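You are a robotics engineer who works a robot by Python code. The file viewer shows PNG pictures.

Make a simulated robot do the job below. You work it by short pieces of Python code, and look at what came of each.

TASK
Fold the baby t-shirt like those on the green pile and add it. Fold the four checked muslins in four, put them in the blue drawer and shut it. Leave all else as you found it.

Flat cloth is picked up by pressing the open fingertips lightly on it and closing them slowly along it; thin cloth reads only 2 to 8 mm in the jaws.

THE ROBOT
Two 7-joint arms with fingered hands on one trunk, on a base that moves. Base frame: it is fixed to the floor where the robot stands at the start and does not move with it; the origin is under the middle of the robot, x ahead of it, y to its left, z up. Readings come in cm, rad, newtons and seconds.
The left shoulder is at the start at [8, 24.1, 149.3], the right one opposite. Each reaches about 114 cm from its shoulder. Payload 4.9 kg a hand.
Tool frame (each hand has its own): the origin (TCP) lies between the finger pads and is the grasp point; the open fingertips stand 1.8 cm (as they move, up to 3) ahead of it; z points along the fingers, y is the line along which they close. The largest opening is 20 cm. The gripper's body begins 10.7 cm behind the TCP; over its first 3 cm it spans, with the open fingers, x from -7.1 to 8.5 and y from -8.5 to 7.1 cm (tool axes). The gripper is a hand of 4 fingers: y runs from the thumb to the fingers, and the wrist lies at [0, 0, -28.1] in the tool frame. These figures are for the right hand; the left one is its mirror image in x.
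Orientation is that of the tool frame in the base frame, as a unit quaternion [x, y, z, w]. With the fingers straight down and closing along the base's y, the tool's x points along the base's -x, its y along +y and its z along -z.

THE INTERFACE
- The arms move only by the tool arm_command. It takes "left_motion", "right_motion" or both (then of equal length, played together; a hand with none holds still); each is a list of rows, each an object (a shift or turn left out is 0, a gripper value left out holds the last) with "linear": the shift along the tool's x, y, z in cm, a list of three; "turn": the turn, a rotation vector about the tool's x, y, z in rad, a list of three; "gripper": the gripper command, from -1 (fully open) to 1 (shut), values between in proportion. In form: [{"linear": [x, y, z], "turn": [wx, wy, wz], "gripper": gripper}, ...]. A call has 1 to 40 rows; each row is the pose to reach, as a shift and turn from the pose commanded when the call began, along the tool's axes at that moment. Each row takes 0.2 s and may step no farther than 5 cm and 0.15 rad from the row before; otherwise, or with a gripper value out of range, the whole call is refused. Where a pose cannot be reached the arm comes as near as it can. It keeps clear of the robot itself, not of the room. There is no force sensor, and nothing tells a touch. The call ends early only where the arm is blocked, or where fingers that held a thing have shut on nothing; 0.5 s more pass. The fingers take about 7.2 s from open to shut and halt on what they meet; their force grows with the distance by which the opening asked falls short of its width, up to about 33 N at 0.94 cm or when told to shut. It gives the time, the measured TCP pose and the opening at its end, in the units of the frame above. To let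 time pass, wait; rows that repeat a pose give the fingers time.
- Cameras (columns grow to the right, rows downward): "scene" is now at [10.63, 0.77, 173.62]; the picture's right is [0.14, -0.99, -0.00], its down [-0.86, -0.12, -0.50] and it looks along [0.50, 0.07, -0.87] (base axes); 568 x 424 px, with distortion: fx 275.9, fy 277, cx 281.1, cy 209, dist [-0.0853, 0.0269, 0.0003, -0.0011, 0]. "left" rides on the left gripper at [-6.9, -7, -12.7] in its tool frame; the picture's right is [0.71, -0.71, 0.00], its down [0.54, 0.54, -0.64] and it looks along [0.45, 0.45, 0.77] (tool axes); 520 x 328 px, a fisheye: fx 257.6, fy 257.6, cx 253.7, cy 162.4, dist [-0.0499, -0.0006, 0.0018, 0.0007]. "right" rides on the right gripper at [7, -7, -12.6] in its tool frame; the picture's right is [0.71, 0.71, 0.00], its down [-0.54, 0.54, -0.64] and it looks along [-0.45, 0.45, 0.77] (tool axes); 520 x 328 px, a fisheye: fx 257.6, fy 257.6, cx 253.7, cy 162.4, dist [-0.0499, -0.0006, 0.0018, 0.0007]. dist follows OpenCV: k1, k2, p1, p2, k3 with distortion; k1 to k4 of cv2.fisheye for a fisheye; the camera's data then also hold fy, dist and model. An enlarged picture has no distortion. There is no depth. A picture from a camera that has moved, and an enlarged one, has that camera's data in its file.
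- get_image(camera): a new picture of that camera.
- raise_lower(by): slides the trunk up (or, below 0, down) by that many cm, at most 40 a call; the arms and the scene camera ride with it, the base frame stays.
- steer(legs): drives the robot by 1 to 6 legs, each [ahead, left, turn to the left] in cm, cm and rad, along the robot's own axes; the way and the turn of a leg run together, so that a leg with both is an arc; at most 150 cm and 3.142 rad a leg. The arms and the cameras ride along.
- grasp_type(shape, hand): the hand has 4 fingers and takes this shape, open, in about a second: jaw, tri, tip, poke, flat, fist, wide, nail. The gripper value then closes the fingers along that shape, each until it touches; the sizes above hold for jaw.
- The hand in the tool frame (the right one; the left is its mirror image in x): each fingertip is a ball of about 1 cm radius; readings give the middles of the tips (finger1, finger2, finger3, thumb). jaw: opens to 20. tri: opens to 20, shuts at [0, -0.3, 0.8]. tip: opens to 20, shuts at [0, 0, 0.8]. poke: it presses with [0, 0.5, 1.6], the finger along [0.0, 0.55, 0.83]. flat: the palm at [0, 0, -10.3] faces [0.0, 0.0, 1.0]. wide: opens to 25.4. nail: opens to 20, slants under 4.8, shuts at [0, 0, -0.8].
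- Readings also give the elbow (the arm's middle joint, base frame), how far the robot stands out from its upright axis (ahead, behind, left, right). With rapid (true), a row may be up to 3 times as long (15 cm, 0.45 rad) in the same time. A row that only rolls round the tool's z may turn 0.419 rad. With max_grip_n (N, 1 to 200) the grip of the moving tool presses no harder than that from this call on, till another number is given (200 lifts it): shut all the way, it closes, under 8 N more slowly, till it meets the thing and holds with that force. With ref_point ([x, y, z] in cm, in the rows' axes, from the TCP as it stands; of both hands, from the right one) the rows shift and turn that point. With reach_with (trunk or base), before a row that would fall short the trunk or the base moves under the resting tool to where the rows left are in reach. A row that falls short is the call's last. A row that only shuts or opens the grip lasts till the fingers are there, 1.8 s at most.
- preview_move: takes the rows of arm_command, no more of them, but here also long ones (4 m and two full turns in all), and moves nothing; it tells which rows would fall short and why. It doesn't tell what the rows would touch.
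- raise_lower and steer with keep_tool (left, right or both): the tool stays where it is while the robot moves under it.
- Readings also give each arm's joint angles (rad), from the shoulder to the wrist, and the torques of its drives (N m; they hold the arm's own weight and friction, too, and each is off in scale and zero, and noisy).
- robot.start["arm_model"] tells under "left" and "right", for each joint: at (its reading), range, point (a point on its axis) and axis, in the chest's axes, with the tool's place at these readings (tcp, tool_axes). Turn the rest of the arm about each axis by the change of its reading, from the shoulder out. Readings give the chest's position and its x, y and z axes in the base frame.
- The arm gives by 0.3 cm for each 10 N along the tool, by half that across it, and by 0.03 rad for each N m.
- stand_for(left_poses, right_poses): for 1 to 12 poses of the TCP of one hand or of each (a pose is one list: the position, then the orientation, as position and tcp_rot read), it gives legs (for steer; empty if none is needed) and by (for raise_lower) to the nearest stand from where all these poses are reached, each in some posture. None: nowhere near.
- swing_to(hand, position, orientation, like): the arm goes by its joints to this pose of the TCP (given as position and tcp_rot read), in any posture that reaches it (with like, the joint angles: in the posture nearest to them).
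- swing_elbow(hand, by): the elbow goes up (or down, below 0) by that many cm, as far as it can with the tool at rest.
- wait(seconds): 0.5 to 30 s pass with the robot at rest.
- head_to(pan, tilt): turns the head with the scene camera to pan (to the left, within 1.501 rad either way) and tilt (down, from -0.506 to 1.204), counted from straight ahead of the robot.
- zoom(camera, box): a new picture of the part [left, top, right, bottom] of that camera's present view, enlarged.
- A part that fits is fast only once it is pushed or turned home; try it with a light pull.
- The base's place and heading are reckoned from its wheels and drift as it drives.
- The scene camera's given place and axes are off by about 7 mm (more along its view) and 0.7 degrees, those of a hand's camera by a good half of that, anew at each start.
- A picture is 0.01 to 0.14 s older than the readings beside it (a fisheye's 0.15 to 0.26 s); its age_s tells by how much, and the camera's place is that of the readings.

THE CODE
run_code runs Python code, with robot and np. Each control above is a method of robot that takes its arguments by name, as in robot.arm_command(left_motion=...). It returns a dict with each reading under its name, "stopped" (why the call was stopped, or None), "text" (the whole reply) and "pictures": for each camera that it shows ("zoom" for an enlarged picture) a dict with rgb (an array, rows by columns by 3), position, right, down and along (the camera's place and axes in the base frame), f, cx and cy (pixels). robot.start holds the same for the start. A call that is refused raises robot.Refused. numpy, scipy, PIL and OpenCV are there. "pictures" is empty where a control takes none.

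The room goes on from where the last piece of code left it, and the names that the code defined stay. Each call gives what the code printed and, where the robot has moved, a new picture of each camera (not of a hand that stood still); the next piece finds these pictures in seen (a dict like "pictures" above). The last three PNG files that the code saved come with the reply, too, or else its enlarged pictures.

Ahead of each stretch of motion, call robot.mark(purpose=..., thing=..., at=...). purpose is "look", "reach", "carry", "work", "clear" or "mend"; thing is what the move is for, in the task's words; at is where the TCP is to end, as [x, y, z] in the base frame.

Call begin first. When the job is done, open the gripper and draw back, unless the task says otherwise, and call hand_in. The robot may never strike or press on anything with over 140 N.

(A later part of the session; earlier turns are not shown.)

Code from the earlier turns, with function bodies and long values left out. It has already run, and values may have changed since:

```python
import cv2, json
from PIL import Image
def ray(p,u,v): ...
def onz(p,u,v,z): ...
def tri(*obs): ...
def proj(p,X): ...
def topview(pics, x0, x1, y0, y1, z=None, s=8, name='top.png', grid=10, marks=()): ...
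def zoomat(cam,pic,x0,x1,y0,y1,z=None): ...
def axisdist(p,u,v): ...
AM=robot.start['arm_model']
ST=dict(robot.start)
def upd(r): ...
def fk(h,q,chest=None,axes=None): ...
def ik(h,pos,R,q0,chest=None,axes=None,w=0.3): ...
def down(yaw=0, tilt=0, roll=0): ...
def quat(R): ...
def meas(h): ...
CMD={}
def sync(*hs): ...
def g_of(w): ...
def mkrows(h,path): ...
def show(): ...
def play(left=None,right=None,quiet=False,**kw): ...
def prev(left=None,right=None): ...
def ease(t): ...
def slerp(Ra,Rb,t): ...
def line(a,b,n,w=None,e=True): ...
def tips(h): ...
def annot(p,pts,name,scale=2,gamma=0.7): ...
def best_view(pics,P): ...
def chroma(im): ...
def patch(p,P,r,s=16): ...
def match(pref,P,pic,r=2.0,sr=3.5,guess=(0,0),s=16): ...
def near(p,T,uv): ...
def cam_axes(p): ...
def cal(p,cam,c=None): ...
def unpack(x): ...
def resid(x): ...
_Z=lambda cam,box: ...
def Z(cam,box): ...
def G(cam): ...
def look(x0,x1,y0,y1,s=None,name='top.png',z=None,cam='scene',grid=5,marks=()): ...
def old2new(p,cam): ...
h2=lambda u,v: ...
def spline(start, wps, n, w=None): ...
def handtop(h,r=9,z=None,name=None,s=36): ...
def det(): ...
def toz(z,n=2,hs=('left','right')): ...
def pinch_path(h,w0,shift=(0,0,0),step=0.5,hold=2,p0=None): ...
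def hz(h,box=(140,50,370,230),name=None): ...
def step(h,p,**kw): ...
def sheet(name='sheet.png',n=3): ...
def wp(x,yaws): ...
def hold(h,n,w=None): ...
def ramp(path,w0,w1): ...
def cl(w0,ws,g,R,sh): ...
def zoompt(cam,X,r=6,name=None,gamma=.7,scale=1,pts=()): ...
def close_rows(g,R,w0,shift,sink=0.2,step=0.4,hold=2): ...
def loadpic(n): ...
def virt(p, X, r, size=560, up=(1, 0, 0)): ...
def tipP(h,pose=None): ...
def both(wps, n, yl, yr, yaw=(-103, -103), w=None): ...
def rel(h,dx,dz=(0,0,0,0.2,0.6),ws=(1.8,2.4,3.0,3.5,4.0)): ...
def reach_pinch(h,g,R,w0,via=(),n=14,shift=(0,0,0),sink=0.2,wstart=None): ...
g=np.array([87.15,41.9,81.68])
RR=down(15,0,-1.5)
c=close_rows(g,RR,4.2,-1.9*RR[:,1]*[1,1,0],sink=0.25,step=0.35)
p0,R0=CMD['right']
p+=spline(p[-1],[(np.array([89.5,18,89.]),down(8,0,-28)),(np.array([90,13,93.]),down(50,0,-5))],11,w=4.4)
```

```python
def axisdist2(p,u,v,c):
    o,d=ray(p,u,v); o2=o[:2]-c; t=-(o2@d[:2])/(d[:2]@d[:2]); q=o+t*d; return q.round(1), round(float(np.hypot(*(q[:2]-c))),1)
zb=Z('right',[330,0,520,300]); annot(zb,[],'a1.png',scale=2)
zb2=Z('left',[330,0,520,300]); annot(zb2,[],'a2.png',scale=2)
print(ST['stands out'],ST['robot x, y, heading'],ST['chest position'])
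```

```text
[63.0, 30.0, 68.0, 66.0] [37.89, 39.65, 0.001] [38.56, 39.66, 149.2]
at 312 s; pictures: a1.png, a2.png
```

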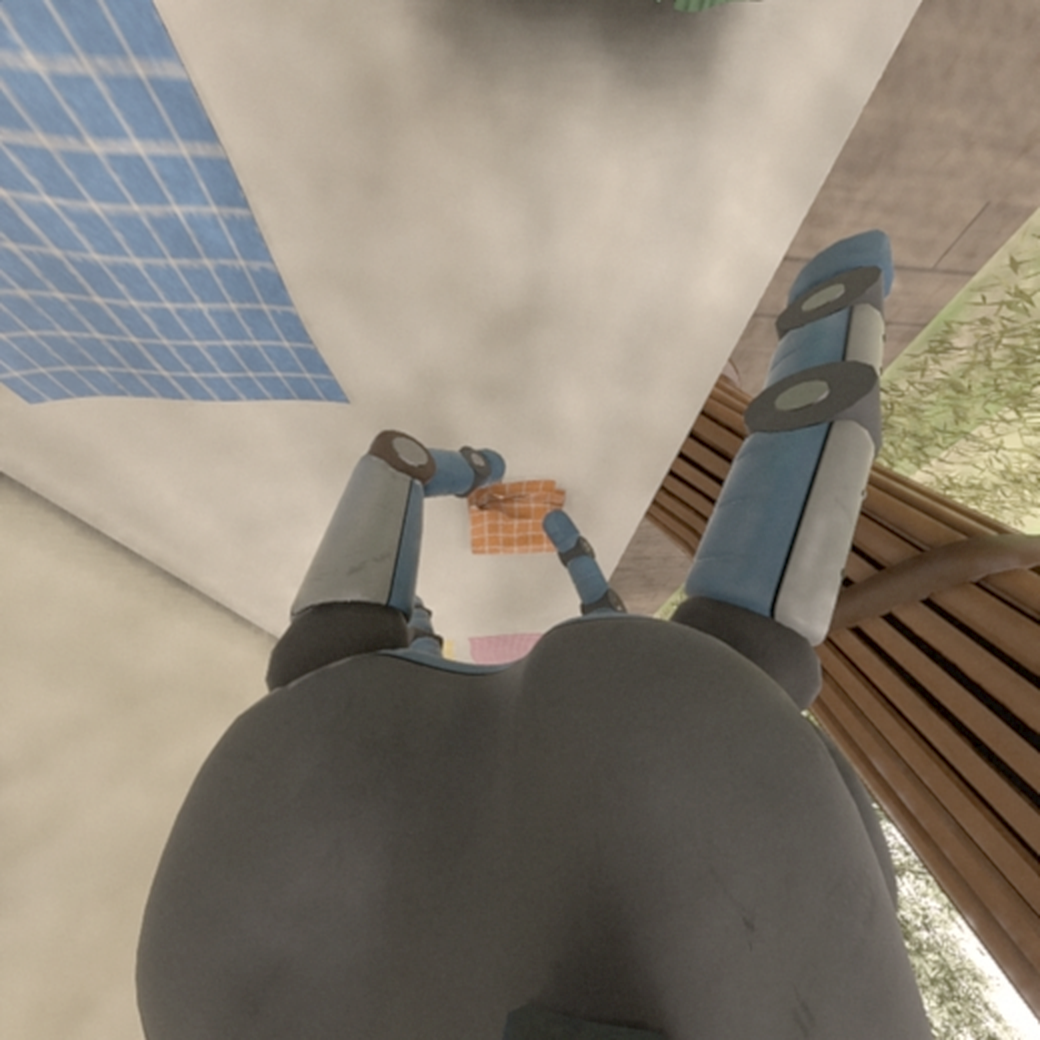

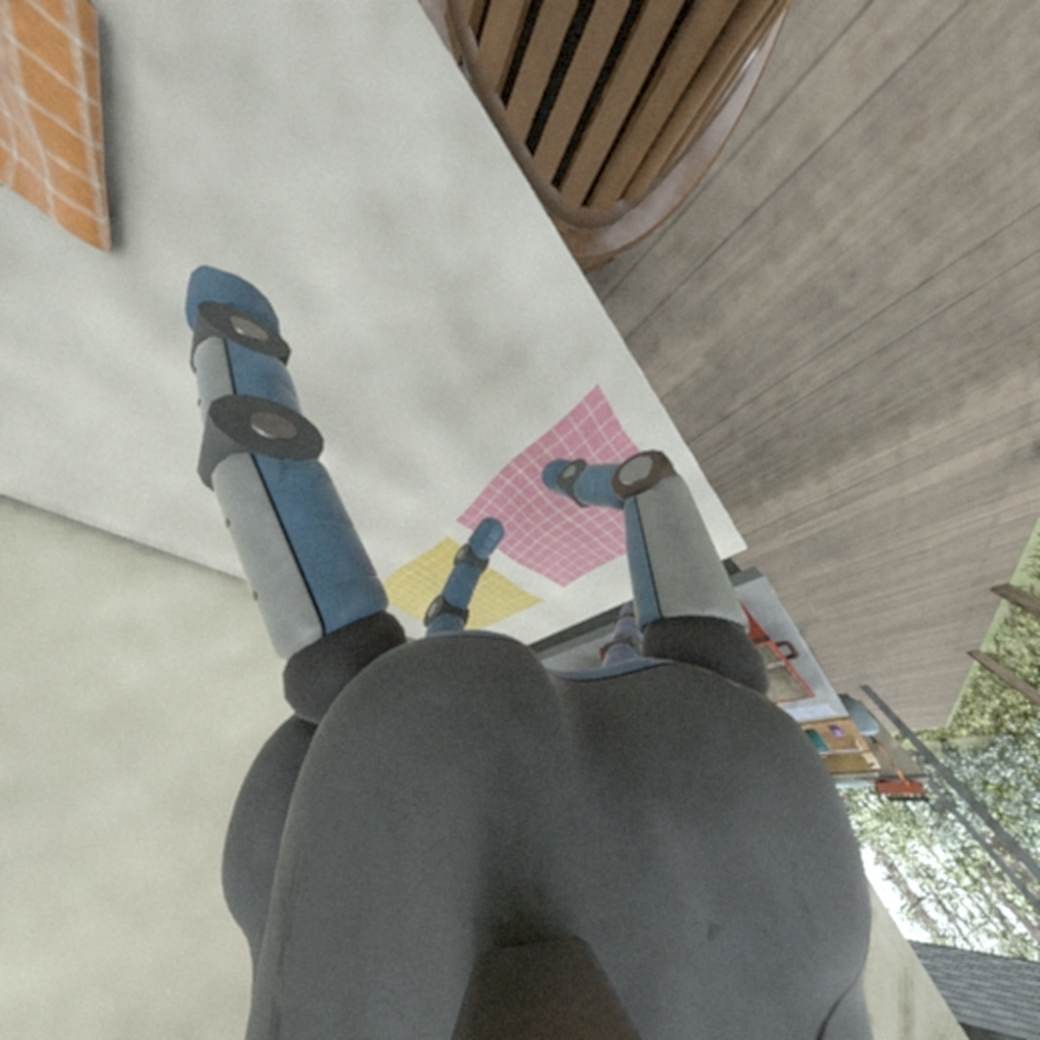

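```python
c=np.array(ST['robot x, y, heading'][:2])
for uv in [(722,376),(880,463),(1000,510),(1035,535),(648,517),(690,555),(820,715),(900,810),(1035,985)]:
    print(uv,axisdist2(zb,*h2(*uv),c))
I3=np.eye(3)
for bx,dz in [(42,0),(42,-10),(44,-10),(42,-14)]:
    for nm,by,pL,pR in [('yellow',81.5,[128,92.8,81.7],[126.8,70,81.7]),('blue',-1.5,[130,10.5,81.7],[131,-12,81.7])]:
        ch=[bx+.7,by,149.25+dz]
        ql,e1=ik('left',np.array(pL),down(-105),np.array([.4,1.1,-1.9,1.,1.1,-1.2,1.]),ch,I3); qr,e2=ik('right',np.array(pR),down(-105),np.array([.5,1.1,-1.9,1.,1.1,-1.2,1.2]),ch,I3)
        print(bx,dz,nm,round(e1,2),round(e2,2),'elbow bend',ql[3].round(2),qr[3].round(2))
```

```text
(722, 376) (array([33.1, 13.9, 37.2]), 26.2)
(880, 463) (array([32.5, 17.1, 75.8]), 23.2)
(1000, 510) (array([32.6, 16.5, 87.7]), 23.8)
(1035, 535) (array([32.5, 17.3, 90.9]), 23.0)
(648, 517) (array([46.1, 48. , 54.9]), 11.7)
(690, 555) (array([43.6, 46.1, 70.8]), 8.6)
(820, 715) (array([ 42.6,  45.1, 102.1]), 7.2)
(900, 810) (array([ 42.1,  44.7, 111.3]), 6.5)
(1035, 985) (array([ 42.1,  44.7, 121.6]), 6.6)
42 0 yellow 1.39 0.55 elbow bend 0.2 0.21
42 0 blue 2.68 3.53 elbow bend 0.2 0.19
42 -10 yellow 0.01 0.01 elbow bend 0.65 0.75
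42 -10 blue 0.04 0.52 elbow bend 0.41 0.21
44 -10 yellow 0.01 0.0 elbow bend 0.81 0.89
44 -10 blue 0.01 0.02 elbow bend 0.66 0.52
42 -14 yellow 0.01 0.01 elbow bend 0.76 0.85
42 -14 blue 0.02 0.03 elbow bend 0.6 0.43
at 312 s; pictures: none, as the robot has not moved
```

```python
robot.mark(purpose='reach',thing='pink muslin',at=[92,100,96])
r=upd(robot.steer(legs=[[9,34.5,0]])); print(r['stopped'],ST['robot x, y, heading']); sync(); show()
look(64,136,60,102,z=80.1,grid=2,s=13);
```

```text
None [46.8, 73.99, 0.004]
left pos [ 90.56 100.5   95.95] err [0. 0. 0.] w 4.59 q [ 0.95  1.63 -2.33  2.29  1.05 -0.98  1.48] elb [82.8, 132.8, 149.1]
right pos [98.95 47.65 92.99] err [0. 0. 0.] w 4.55 q [ 0.89  1.59 -2.29  2.    1.35 -0.89 -1.29] elb [85.8, 17.1, 147.3]
scale 13
at 314 s; pictures: scene, right, left, top.png
```

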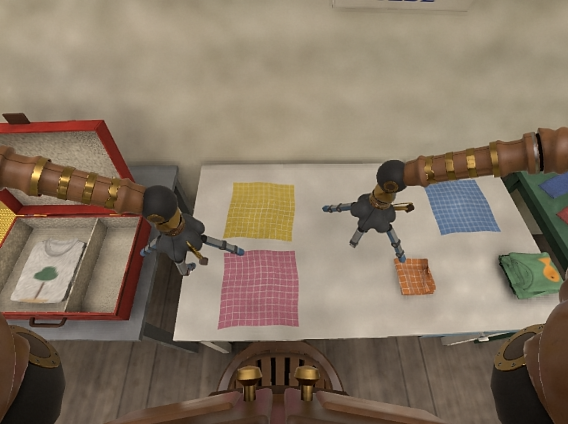

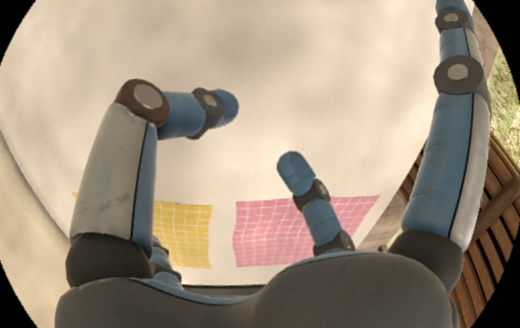

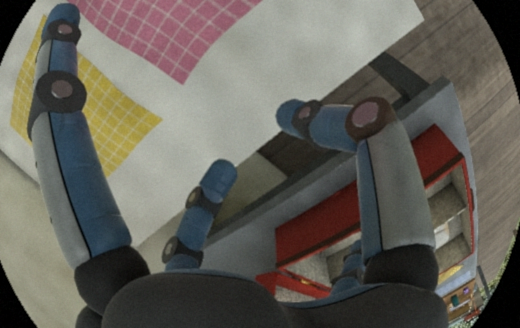

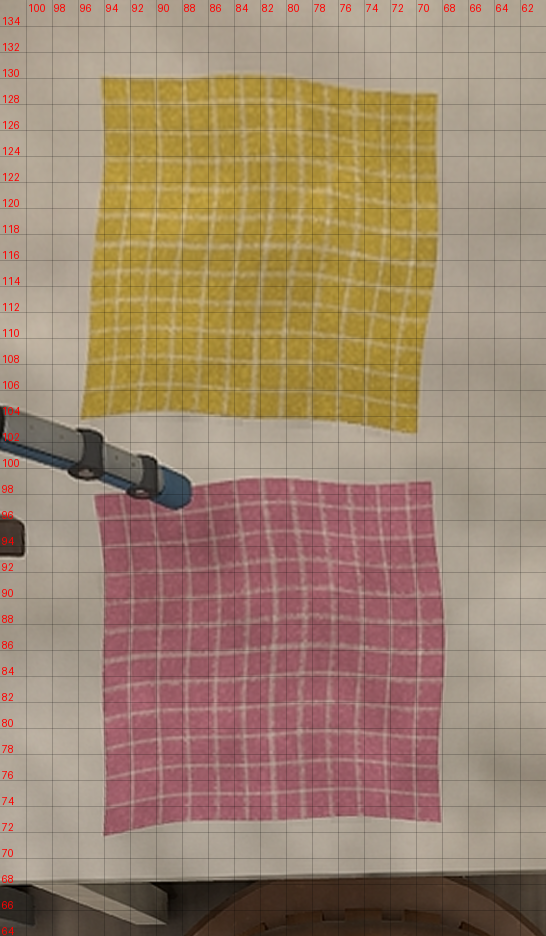

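```python
import inspect
show()
look(62,140,55,112,grid=5,name='top.png')
```

```text
left pos [ 90.56 100.5   95.95] err [0. 0. 0.] w 4.59 q [ 0.95  1.63 -2.33  2.29  1.05 -0.98  1.48] elb [82.8, 132.8, 149.1]
right pos [98.95 47.65 92.99] err [0. 0. 0.] w 4.55 q [ 0.89  1.59 -2.29  2.    1.35 -0.89 -1.29] elb [85.8, 17.1, 147.3]
scale 11
at 314 s; pictures: top.png
```

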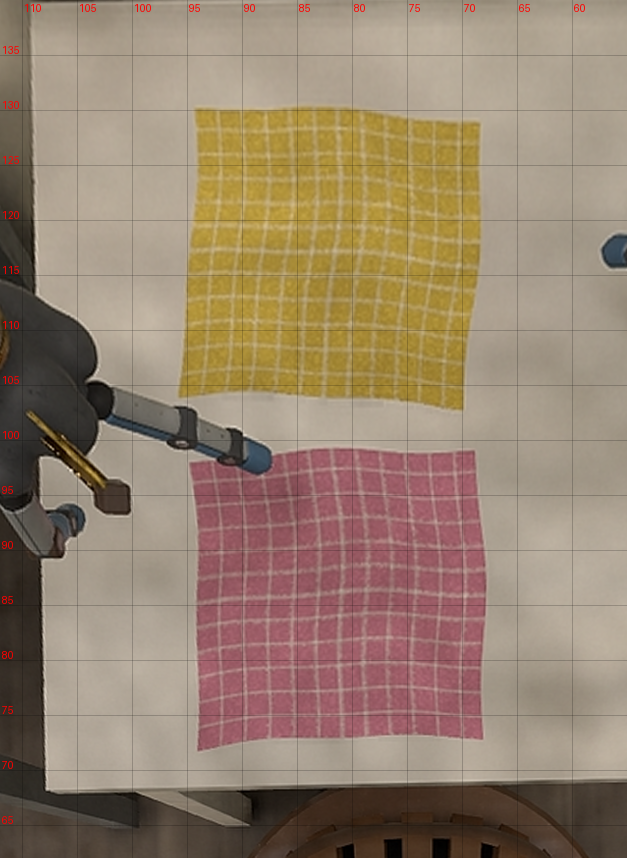

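```python
p=G('scene'); Image.fromarray(p['rgb']).resize((1136,848),Image.LANCZOS).save('scene.png')
print(ST['text'] if 'text' in ST else ST.keys())
import linecache
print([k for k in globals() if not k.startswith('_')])
```

```text
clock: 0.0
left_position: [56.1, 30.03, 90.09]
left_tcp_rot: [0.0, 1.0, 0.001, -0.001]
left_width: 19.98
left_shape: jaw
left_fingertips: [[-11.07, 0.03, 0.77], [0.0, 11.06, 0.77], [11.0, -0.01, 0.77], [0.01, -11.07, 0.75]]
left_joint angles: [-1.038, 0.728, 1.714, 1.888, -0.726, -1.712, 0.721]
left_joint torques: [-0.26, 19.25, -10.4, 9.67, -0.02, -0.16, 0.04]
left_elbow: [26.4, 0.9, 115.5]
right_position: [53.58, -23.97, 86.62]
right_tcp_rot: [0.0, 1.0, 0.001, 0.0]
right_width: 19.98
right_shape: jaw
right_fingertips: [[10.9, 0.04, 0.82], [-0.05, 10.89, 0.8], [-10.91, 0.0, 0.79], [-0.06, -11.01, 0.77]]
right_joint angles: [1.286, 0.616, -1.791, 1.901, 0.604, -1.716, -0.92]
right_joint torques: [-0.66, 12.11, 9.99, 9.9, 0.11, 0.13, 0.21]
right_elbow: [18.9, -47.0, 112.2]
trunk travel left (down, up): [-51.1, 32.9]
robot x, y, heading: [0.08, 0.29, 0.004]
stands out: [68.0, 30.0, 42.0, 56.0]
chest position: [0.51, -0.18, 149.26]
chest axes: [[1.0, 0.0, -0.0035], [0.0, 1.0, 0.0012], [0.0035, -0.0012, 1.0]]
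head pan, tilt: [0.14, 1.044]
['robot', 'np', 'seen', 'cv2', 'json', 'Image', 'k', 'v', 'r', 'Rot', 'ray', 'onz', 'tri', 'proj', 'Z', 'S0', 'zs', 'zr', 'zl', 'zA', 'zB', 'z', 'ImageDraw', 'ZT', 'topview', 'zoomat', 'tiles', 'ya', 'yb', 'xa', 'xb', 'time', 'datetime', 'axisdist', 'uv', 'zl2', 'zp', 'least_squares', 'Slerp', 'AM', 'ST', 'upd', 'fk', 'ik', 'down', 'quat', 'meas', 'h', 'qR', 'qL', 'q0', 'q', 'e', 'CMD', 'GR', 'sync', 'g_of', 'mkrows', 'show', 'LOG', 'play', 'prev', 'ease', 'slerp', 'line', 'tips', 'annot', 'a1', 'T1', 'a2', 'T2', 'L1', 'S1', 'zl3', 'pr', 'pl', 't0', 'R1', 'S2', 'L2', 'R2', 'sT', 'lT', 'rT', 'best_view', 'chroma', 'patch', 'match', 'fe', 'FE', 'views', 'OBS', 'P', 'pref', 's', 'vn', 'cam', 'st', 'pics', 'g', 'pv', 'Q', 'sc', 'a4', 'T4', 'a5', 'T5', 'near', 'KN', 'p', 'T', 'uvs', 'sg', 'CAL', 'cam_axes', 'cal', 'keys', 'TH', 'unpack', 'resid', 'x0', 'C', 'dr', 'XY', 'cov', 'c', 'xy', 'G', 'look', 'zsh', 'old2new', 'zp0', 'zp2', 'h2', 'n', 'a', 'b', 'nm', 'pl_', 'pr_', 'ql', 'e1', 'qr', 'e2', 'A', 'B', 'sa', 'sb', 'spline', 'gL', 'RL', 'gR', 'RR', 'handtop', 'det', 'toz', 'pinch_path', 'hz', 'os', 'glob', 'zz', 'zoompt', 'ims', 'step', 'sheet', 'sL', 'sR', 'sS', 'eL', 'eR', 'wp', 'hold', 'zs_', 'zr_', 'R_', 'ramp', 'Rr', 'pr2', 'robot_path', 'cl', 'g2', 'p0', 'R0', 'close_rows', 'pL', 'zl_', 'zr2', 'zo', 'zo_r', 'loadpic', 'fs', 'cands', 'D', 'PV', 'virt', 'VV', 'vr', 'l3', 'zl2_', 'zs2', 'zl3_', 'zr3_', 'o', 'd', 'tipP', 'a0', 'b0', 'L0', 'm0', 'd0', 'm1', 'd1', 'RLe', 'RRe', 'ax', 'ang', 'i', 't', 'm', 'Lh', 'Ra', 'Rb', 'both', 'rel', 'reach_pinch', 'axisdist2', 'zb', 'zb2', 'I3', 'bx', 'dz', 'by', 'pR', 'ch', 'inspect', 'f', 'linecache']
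at 314 s; pictures: scene.png
```

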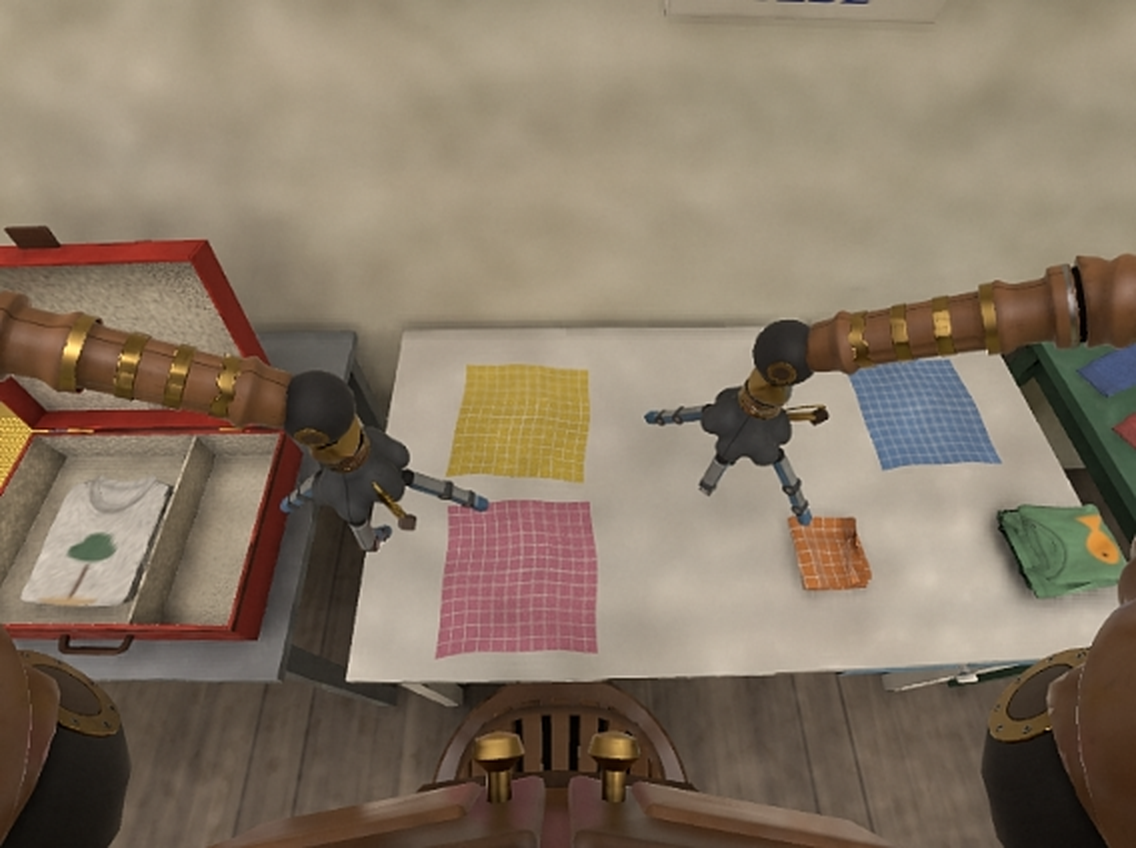

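```python
ks=[k for k in linecache.cache if not k.endswith('.py') or 'piece' in k or 'code' in k]
print(len(ks), ks[-30:])
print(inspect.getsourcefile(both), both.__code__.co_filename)
```

```text
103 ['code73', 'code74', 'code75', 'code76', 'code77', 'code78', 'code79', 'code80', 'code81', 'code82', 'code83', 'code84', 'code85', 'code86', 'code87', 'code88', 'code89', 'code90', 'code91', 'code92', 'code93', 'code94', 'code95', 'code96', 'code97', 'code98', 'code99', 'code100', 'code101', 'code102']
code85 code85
at 314 s; pictures: none, as the robot has not moved
```

```python
def dn(h,yaw,lean=0,tilt=0):
    # lean>0: wrist leans toward tool +y
    return down(yaw,tilt,lean)
gL=np.array([74.2,92.1,81.7]); RL=down(-103,0,0); gR=np.array([74.8,70.1,81.7]); RR=down(77,0,0)
pl=spline(CMD['left'],[(gL+[2.5,1.5,7],RL),(gL+[0,0,1.2],RL)],18,w=4.2); pl+=line(pl[-1],(gL,RL),3,w=4.2)
pr=spline(CMD['right'],[(gR+[4,-3,7],down(74)),(gR+[0,0,1.2],RR)],18,w=4.2); pr+=line(pr[-1],(gR,RR),3,w=4.2)
r=prev(left=pl,right=pr)
ch=ST['chest position']; ax=ST['chest axes']
for h,g,R in [('left',gL,RL),('right',gR,RR),('left',[94,92.5,84],down(-100,0,35)),('right',[94.5,70.5,84],down(80,0,-35)),('left',[128,92.5,81.7],RL),('right',[127,70.5,81.7],RR),('right',[127,70.5,81.7],down(-103))]:
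    q,e=ik(h,np.array(g,float),R,np.array(ST[h+'_joint angles']),ch,ax); print(h,g,q.round(2),round(e,2))
print([j['range'] for j in AM['right']['joints']] if 'joints' in AM['right'] else AM['right'])
```

```text
left hand would fall short: row 18, 19, 20, 21 (row 18: joint 3 at its end (1 is at the shoulder); short by 0.8 cm and 0.0 rad; another posture of the arm reaches the last pose; with reach_with the robot looks for a place from which the rows are in reach)
left fingertips at the last pose, as now bent (base frame): [[71.0, 77.7, 83.1], [77.4, 91.2, 80.9], [77.5, 106.1, 83.1], [71.1, 92.6, 80.9]]
right fingertips at the last pose, as now bent (base frame): [[71.5, 55.7, 82.9], [71.7, 70.7, 80.9], [78.0, 83.9, 82.8], [77.9, 69.2, 80.9]]
left [74.2 92.1 81.7] [ 1.25  0.98 -2.56  2.25  0.5  -1.39  1.2 ] 0.81
right [74.8 70.1 81.7] [ 0.49  1.08 -2.43  2.15  0.65 -1.26 -0.88] 0.01
left [94, 92.5, 84] [ 0.58  1.2  -2.14  1.45  1.68 -1.42  0.74] 0.01
right [94.5, 70.5, 84] [ 0.43  1.14 -2.06  1.37  1.81 -1.27 -2.06] 0.01
left [128, 92.5, 81.7] [ 0.29  1.18 -1.93  0.73  1.55 -1.05  0.29] 0.03
right [127, 70.5, 81.7] [ 0.04  1.18 -1.97  0.61  1.67 -1.02 -2.28] 0.04
right [127, 70.5, 81.7] [ 0.02  1.2  -2.03  0.61  1.74 -1.    0.85] 0.01
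{'at': [1.28701, 0.61558, -1.79001, 1.90136, 0.60476, -1.71548, -0.92049], 'range': [[-1.8675, 1.8675], [-1.15192, 2.16421], [-2.56563, 2.56563], [0.03491, 2.56563], [-2.86234, 2.86234], [-2.00713, 2.00713], [-3.00197, 3.00197]], 'point': [[7.45, -23.9, 11.1], [7.48, -23.91, 0.07], [9.69, -31.36, -10.87], [18.51, -46.91, -36.89], [30.74, -40.57, -38.29], [52.81, -23.73, -34.13], [52.85, -23.74, -41.13]], 'axis': [[0.0035, -0.0012, -1.0], [-0.96, -0.28, -0.003], [0.1645, -0.5554, -0.8152], [0.4298, -0.7035, 0.566], [0.7863, 0.5998, 0.1483], [0.6059, -0.7955, 0.0046], [0.0061, -0.0011, -1.0]], 'slides': [False, False, False, False, False, False, False], 'tcp': [52.98, -23.76, -62.2], 'tool_axes': [[-1.0, -0.0006, -0.0061], [-0.0006, 1.0, -0.0011], [0.0061, -0.0011, -1.0]]}
at 314 s; pictures: scene
```

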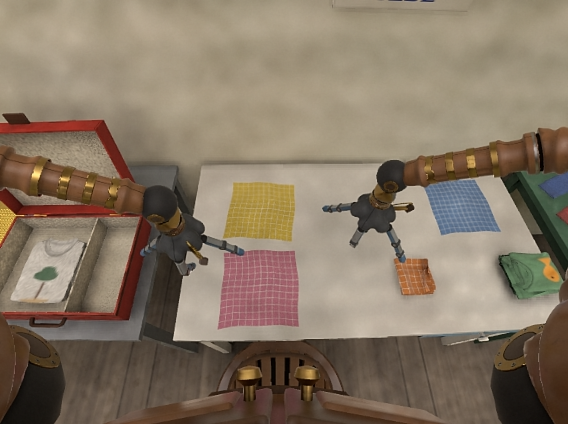

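```python
zy=look(96,136,62,102,z=80.1,grid=2,s=22)
def W(x,y,z,R,w=None): return (np.array([x,y,z],float),R,w)
yl,yr=-103,77
pl=[W(110,96,92,down(yl)),W(128,92.4,86,down(yl)),W(128.2,92.4,81.6,down(yl)),W(126,92.5,86,down(yl)),W(118,93,93,down(yl,0,-12)),W(108,93.8,84,down(yl,0,-30)),W(102,94,82.6,down(yl)),W(97,93,86,down(yl)),W(96.4,92.7,81.7,down(yl)),W(87,92.5,93,down(yl,0,-10)),W(77,92.2,84,down(yl,0,-20)),W(71,92.2,82.6,down(yl))]
pr=[W(110,60,92,down(65)),W(127,70.3,86,down(yr)),W(127,70.3,81.6,down(yr)),W(125,70.5,86,down(yr)),W(117,71,93,down(yr,0,12)),W(107,71.8,84,down(yr,0,30)),W(101,72,82.6,down(yr)),W(97,71,86,down(yr)),W(97,70.7,81.7,down(yr)),W(87,70.5,93,down(yr,0,10)),W(77,70.2,84,down(yr,0,20)),W(71,70.2,82.6,down(yr))]
r=prev(left=pl,right=pr)
pl=pl[:7]+[W(80,93,88,down(yl)),W(74.2,92.1,81.6,down(yl))]; pr=pr[:7]+[W(80,70,88,down(yr)),W(74.8,70.1,81.6,down(yr))]
r=prev(left=pl,right=pr)
```

```text
scale 22
left hand would fall short: row 11, 12 (row 11: joint 3 at its end (1 is at the shoulder); short by 5.7 cm and 0.07 rad; another posture of the arm reaches the last pose; with reach_with the robot looks for a place from which the rows are in reach)
left fingertips at the last pose, as now bent (base frame): [[67.8, 77.7, 84.0], [74.2, 91.3, 81.8], [74.3, 106.2, 84.0], [67.9, 92.7, 81.8]]
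right fingertips at the last pose, as now bent (base frame): [[67.7, 55.8, 83.8], [67.9, 70.8, 81.8], [74.2, 84.0, 83.7], [74.1, 69.3, 81.8]]
left hand would fall short: row 9 (row 9: joint 3 at its end (1 is at the shoulder); short by 1.2 cm and 0.0 rad; another posture of the arm reaches the last pose; with reach_with the robot looks for a place from which the rows are in reach)
left fingertips at the last pose, as now bent (base frame): [[71.0, 77.7, 83.0], [77.4, 91.2, 80.8], [77.5, 106.1, 83.0], [71.1, 92.6, 80.8]]
right fingertips at the last pose, as now bent (base frame): [[71.5, 55.7, 82.8], [71.7, 70.7, 80.8], [78.0, 83.9, 82.7], [77.9, 69.2, 80.8]]
at 314 s; pictures: scene, top.png
```

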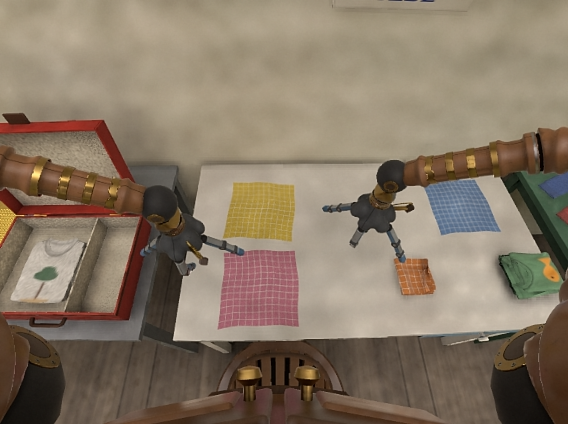

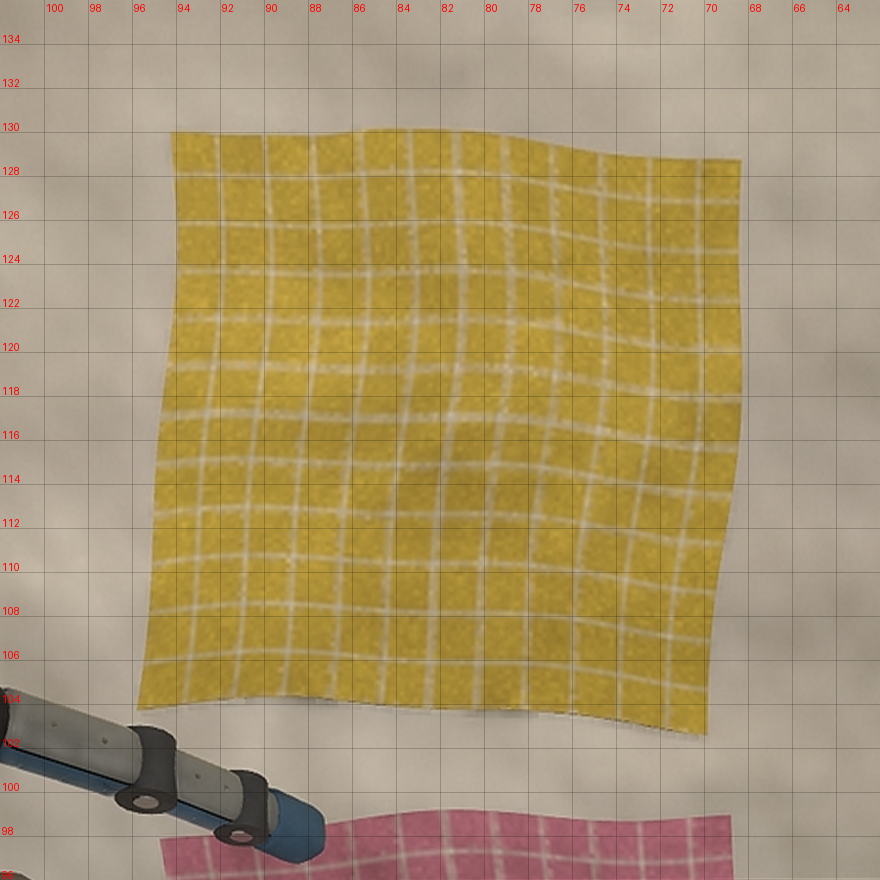

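```python
gL=np.array([128.1,92.0,81.7]); RL=down(-103,-1.5,0); gR=np.array([126.95,69.9,81.7]); RR=down(77,0,0)
pl=spline(CMD['left'],[(gL+[-6,1.5,6.5],RL),(gL+[0,0,1.2],RL)],18,w=4.2); pl+=line(pl[-1],(gL,RL),3,w=4.2)
pr=spline(CMD['right'],[(gR+[-5,-4,6.5],down(74)),(gR+[0,0,1.2],RR)],18,w=4.2); pr+=line(pr[-1],(gR,RR),3,w=4.2)
r=prev(left=pl,right=pr)
def pair(name='sheet.png',box=(170,60,340,210)):
    a=[cv2.resize((255*(Z(h,box)['rgb']/255.)**.75).astype(np.uint8),(560,494)) for h in('left','right')]
    Image.fromarray(np.hstack(a)).save(name)
if 'every row' in r['text']:
    robot.mark(purpose='reach',thing='yellow muslin',at=gL.tolist())
    play(left=pl,right=pr,max_grip_n=9); det(); pair()
```

```text
every row is in reach
left fingertips at the last pose, as now bent (base frame): [[124.9, 77.7, 83.6], [131.3, 91.1, 81.1], [131.4, 106.1, 82.8], [125.0, 92.6, 81.0]]
right fingertips at the last pose, as now bent (base frame): [[123.7, 55.5, 83.0], [123.9, 70.5, 80.9], [130.2, 83.7, 82.8], [130.1, 69.0, 80.9]]
left pos [128.16  92.02  81.93] err [0.06 0.02 0.23] w 4.4 q [ 0.29  1.22 -2.04  0.76  1.68 -0.99  0.28] elb [95.3, 106.5, 132.3]
right pos [127.04  69.8   81.9 ] err [ 0.09 -0.1   0.2 ] w 4.33 q [ 0.07  1.2  -1.99  0.67  1.65 -1.02 -2.25] elb [96.1, 50.9, 131.5]
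  left cmd z 81.70 meas z 81.93 w 4.4 tips [0.02 3.15 0.75] [-0.06 -3.05  0.81] tq [-0.38 37.65  7.74 -1.08 -0.02  0.14  0.04]
  right cmd z 81.70 meas z 81.90 w 4.33 tips [-0.02  3.05  0.75] [-0.05 -2.95  0.78] tq [-0.18 32.2   7.5  -2.75 -0.14  0.36  0.19]
at 319 s; pictures: scene, right, left, sheet.png
```

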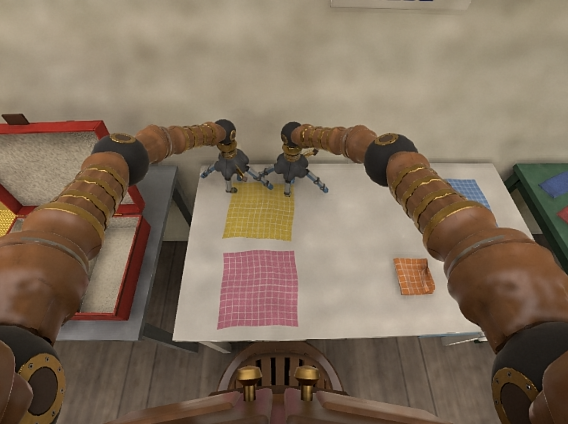

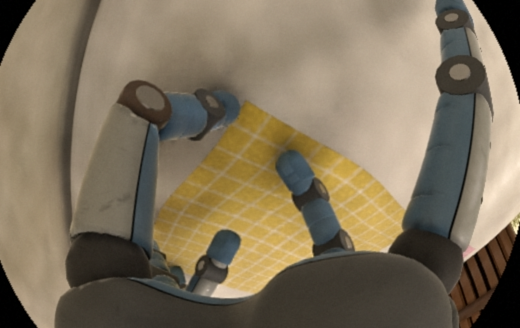

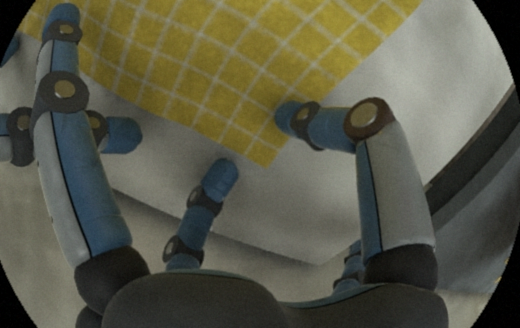

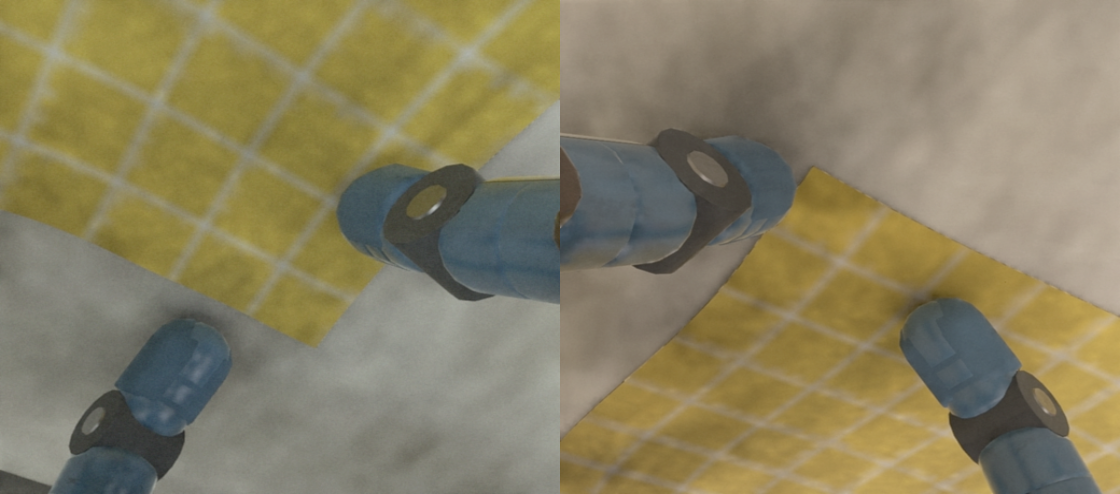

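```python
F=np.array([1,1,0.])
cl=close_rows(gL,RL,4.2,-1.9*RL[:,1]*F,sink=0.2,step=0.35); cr=close_rows(gR,RR,4.2,1.9*RR[:,1]*F,sink=0.2,step=0.35)
robot.mark(purpose='reach',thing='yellow muslin',at=cl[-1][0].tolist())
play(left=cl,right=cr,quiet=True); det(); pair()
```

```text
left cmd z 81.50 meas z 81.55 w 1.96 tips [-0.07  0.84  0.18] [-0.03 -1.2   0.37] tq [-0.84 39.18  8.69 -0.71 -0.04  0.02  0.1 ]
  right cmd z 81.50 meas z 81.57 w 2.37 tips [0.01 0.99 0.23] [ 0.02 -1.35  0.42] tq [-0.68 33.64  9.33 -1.95  0.13  0.05  0.29]
at 322 s; pictures: scene, right, left, sheet.png
```

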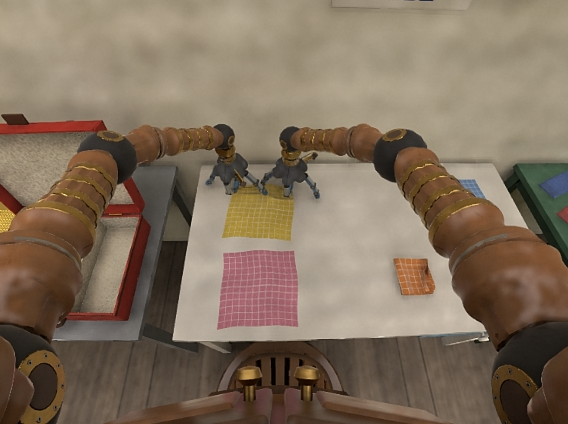

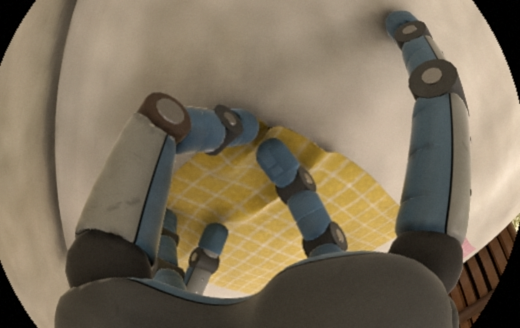

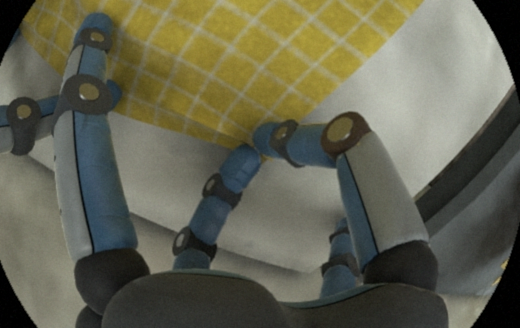

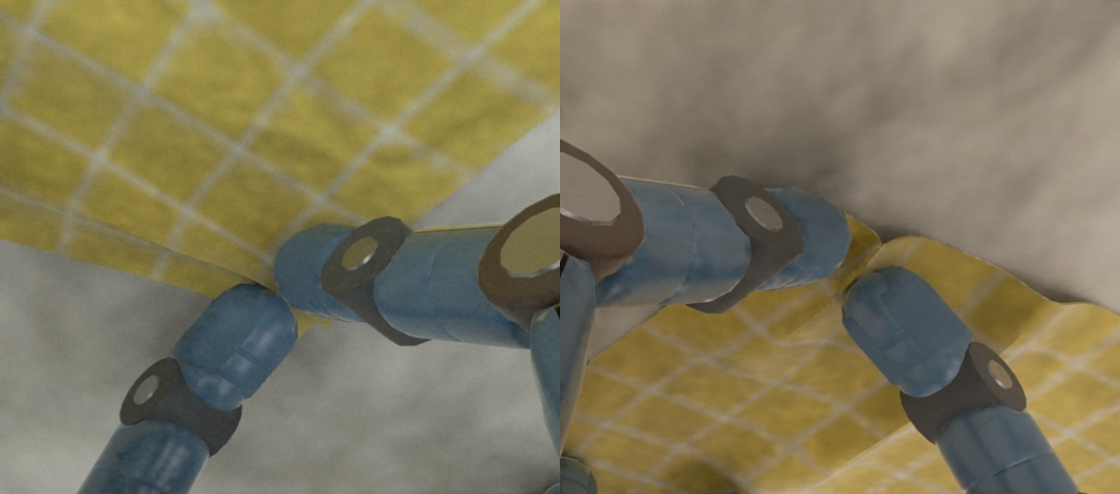

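```python
aL=CMD['left'][0].copy(); aR=CMD['right'][0].copy(); print(aL,aR)
pl=spline(CMD['left'],[(aL+[-0.6,0.1,4],down(-103,-1,-2)),(aL+[-4.5,0.5,7.8],down(-102,0,-8))],8)
pr=spline(CMD['right'],[(aR+[-0.6,0.0,4],down(77,0,2)),(aR+[-4.5,0.2,7.8],down(78,0,8))],8)
robot.mark(purpose='work',thing='yellow muslin',at=[108,93.8,84])
play(left=pl,right=pr,quiet=True); det(); pair(); zoompt('scene',[118,82,84],r=20,scale=2,name='a1.png');
```

```text
[126.25  92.43  81.5 ] [125.1   70.33  81.5 ]
STOPPED stopped in row 5 (right hand): the held thing left the tool; the commanded pose is now the measured one
clock: 323.3
left_position: [124.93, 92.53, 86.87]
left_tcp_rot: [0.781, 0.624, 0.018, 0.028]
left_width: 1.41
left_shape: tip
left_fingertips: [[-11.56, -0.01, 0.59], [0.02, 0.83, 0.38], [12.24, 0.01, 0.52], [-0.08, -1.15, 0.47]]
left_joint angles: [0.45, 1.384, -2.149, 1.183, 1.567, -0.904, 0.572]
left_joint torques: [-0.56, 38.23, 11.45, -1.17, -0.05, -0.12, 0.03]
left_elbow: [95.2, 113.9, 138.6]
right_position: [123.85, 70.28, 86.75]
right_tcp_rot: [-0.624, 0.781, -0.024, 0.022]
right_width: 0.0
right_shape: tip
right_fingertips: [[14.55, 0.06, -1.34], [-0.04, 0.8, 0.95], [-14.49, 0.0, -1.17], [-0.02, -0.89, 0.91]]
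right_joint angles: [0.206, 1.353, -2.105, 1.105, 1.531, -0.969, -1.923]
right_joint torques: [-0.84, 33.17, 12.69, -1.78, 0.04, 0.25, 0.23]
right_elbow: [97.9, 44.5, 137.4]
left joints allow a turn about the tool's z of: [3.491, -2.443]
right joints allow a turn about the tool's z of: [4.887, -1.047]
trunk travel left (down, up): [-50.9, 33.1]
robot x, y, heading: [46.8, 73.99, 0.004]
stands out: [85.0, 30.0, 49.0, 39.0]
chest position: [47.53, 73.8, 149.08]
chest axes: [[1.0, 0.0054, -0.0054], [-0.0054, 1.0, -0.0007], [0.0054, 0.0007, 1.0]]
head pan, tilt: [0.0, 1.0]
stopped in row 5 (right hand): the held thing left the tool; the commanded pose is now the measured one
  left cmd z 86.87 meas z 86.87 w 1.41 tips [0.02 0.83 0.38] [-0.08 -1.15  0.47] tq [-0.56 38.23 11.45 -1.17 -0.05 -0.12  0.03]
  right cmd z 86.75 meas z 86.75 w 0.0 tips [-0.04  0.8   0.95] [-0.02 -0.89  0.91] tq [-0.84 33.17 12.69 -1.78  0.04  0.25  0.23]
at 324 s; pictures: scene, right, left, sheet.png, a1.png
```

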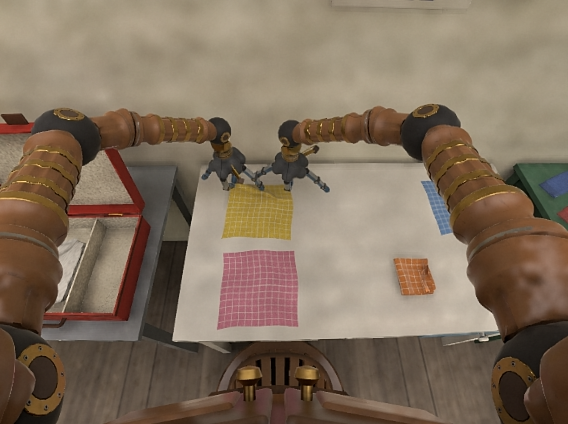

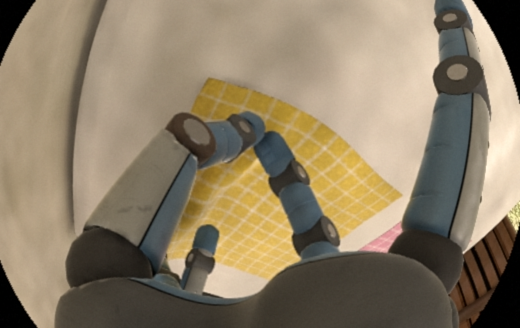

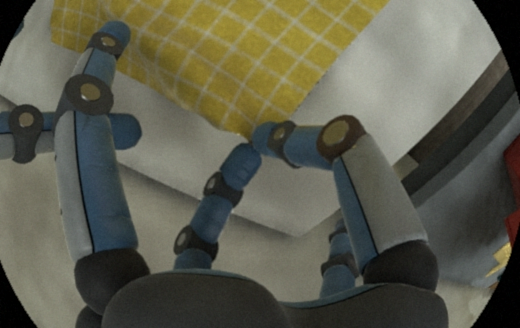

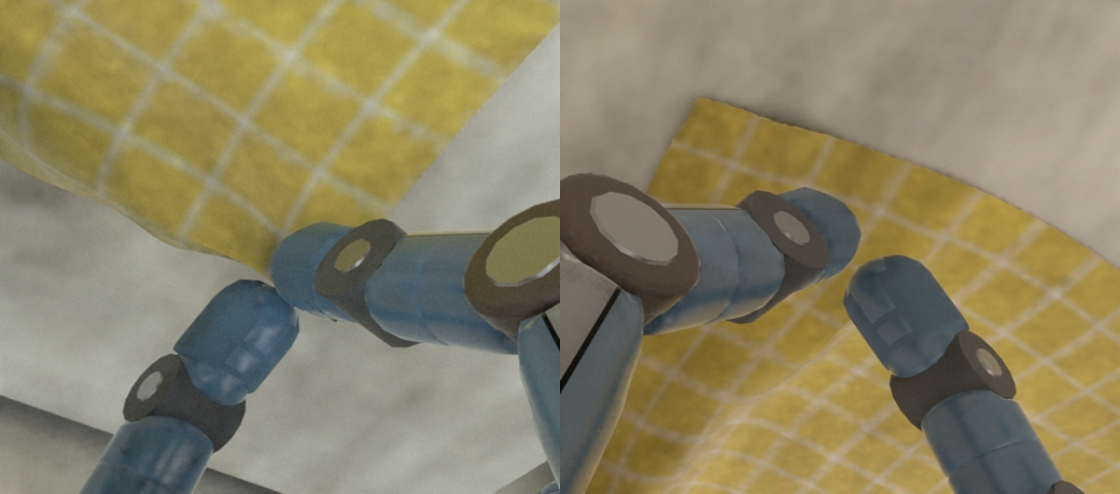

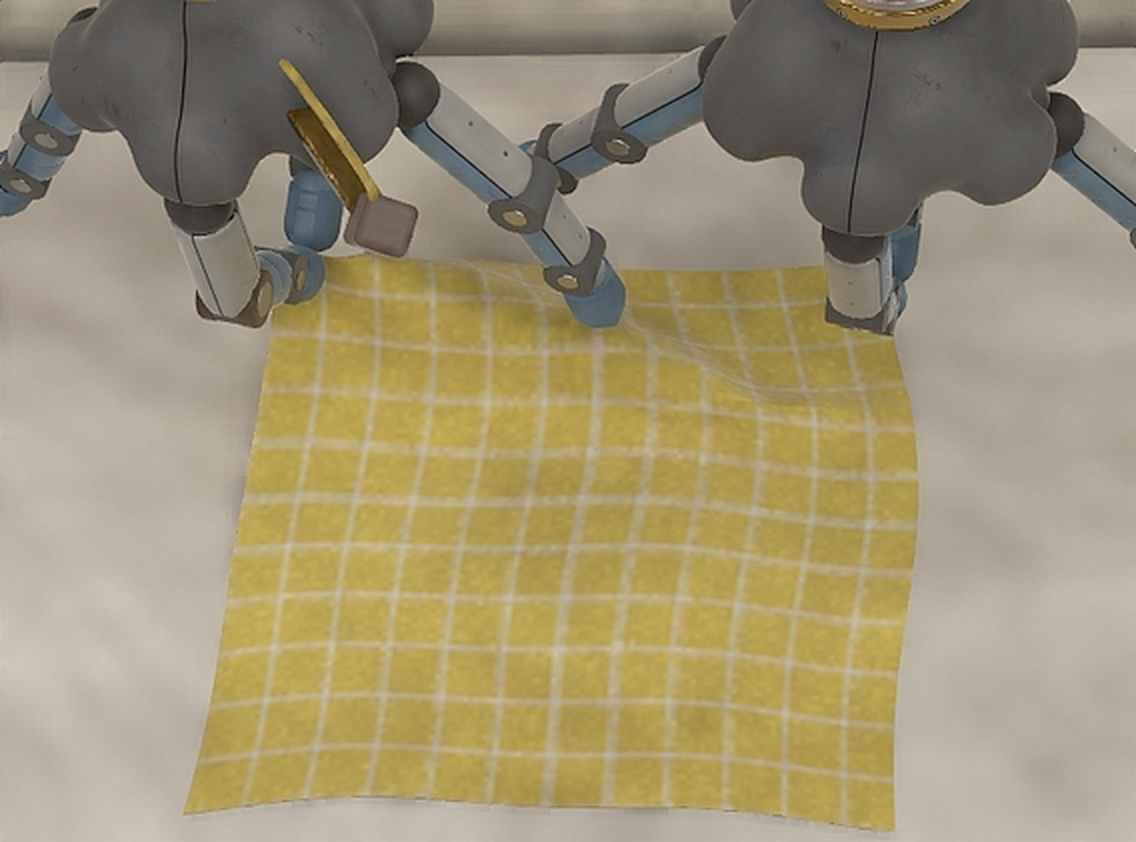

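```python
pr_=G('right'); zz=Z('right',[150,40,400,260]); topview([pr_,zz],116,134,63,83,z=80.15,s=40,name='a1.png',grid=2)
look(114,134,63,97,z=80.15,grid=2,s=30);
```

```text
scale 30
at 324 s; pictures: a1.png, top.png
```

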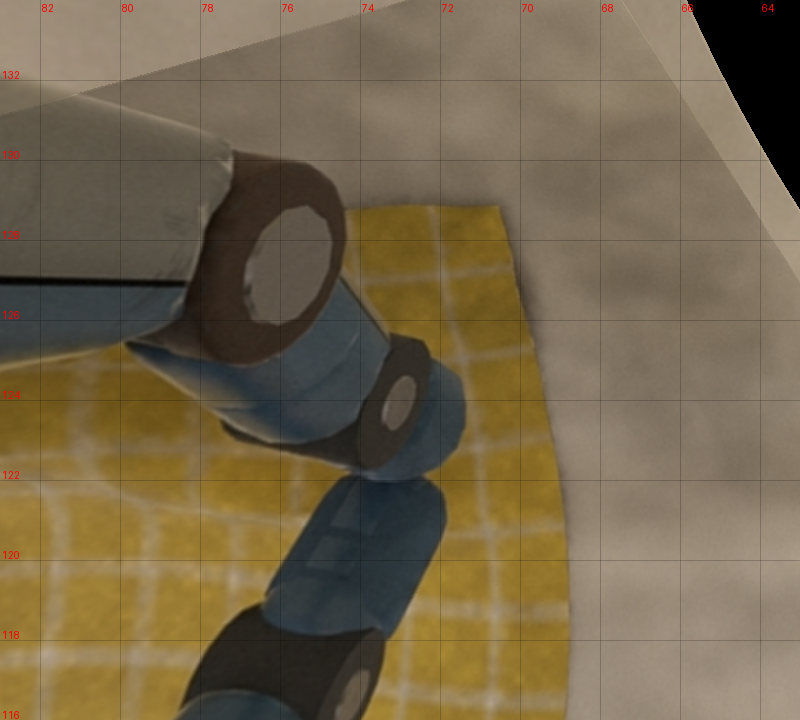

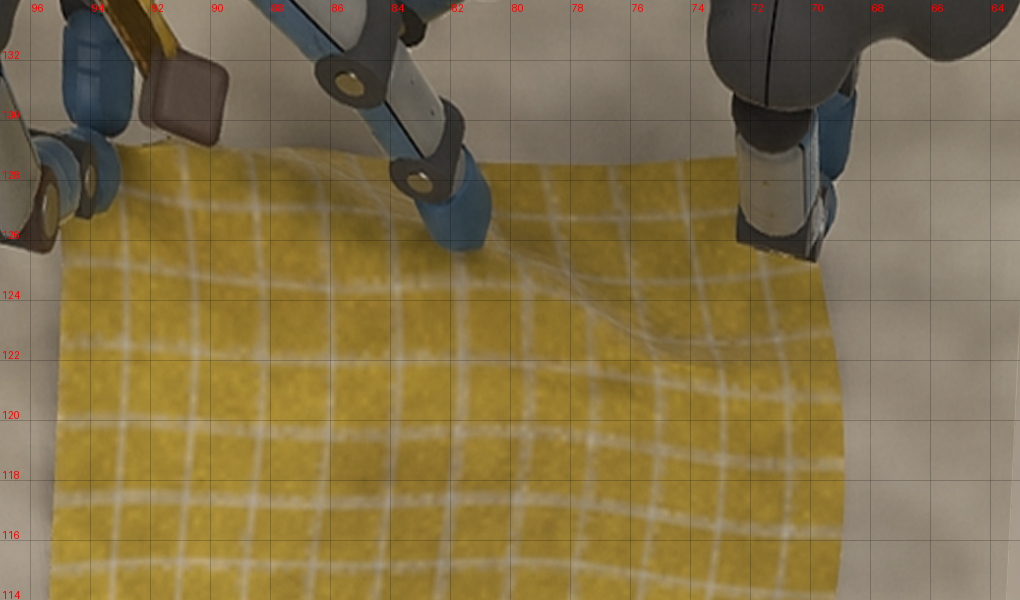

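```python
gR=np.array([126.95,71.9,81.68]); RR=down(80,0,1.5)
robot.mark(purpose='mend',thing='yellow muslin',at=gR.tolist())
pr=spline(CMD['right'],[(gR+[-0.6,-0.3,3.2],RR),(gR+[0,0,1.2],RR)],9,w=4.2); pr+=line(pr[-1],(gR,RR),3,w=4.2)
ims=[]; step('right',pr,max_grip_n=10)
def close2(g,yaw,sgn,w0=4.2,sink=0.35,step=0.35,r0=1.5,r1=5,tilt=0,sh=1.9):
    # sgn=+1: inner tip is on tool +y
    out=[]; n=int((w0-1.35)/step+1e-6); d=sgn*down(yaw)[:,1]
    for k in range(1,n+1):
        w=w0-k*step; f=min(1,(w0-w)/(w0-1.6))
        out.append((g+d*sh*f+[0,0,-sink*min(1,k/4)],down(yaw,tilt,sgn*(r0+(r1-r0)*f)),w))
    out+=[(out[-1][0],out[-1][1],0.0)]*3
    return out
cr=close2(gR,80,+1)
step('right',cr[:4]); sheet(n=2)
```

```text
z 81.88 w 4.29 [-0.03  3.01  0.69] [ 0.01 -2.96  0.78] [14.53  0.03 -1.3 ]
z 81.37 w 3.26 [-0.03  1.53  0.16] [ 0.04 -1.73  0.31] [12.4   0.01  0.19]
at 328 s; pictures: scene, right, sheet.png
```

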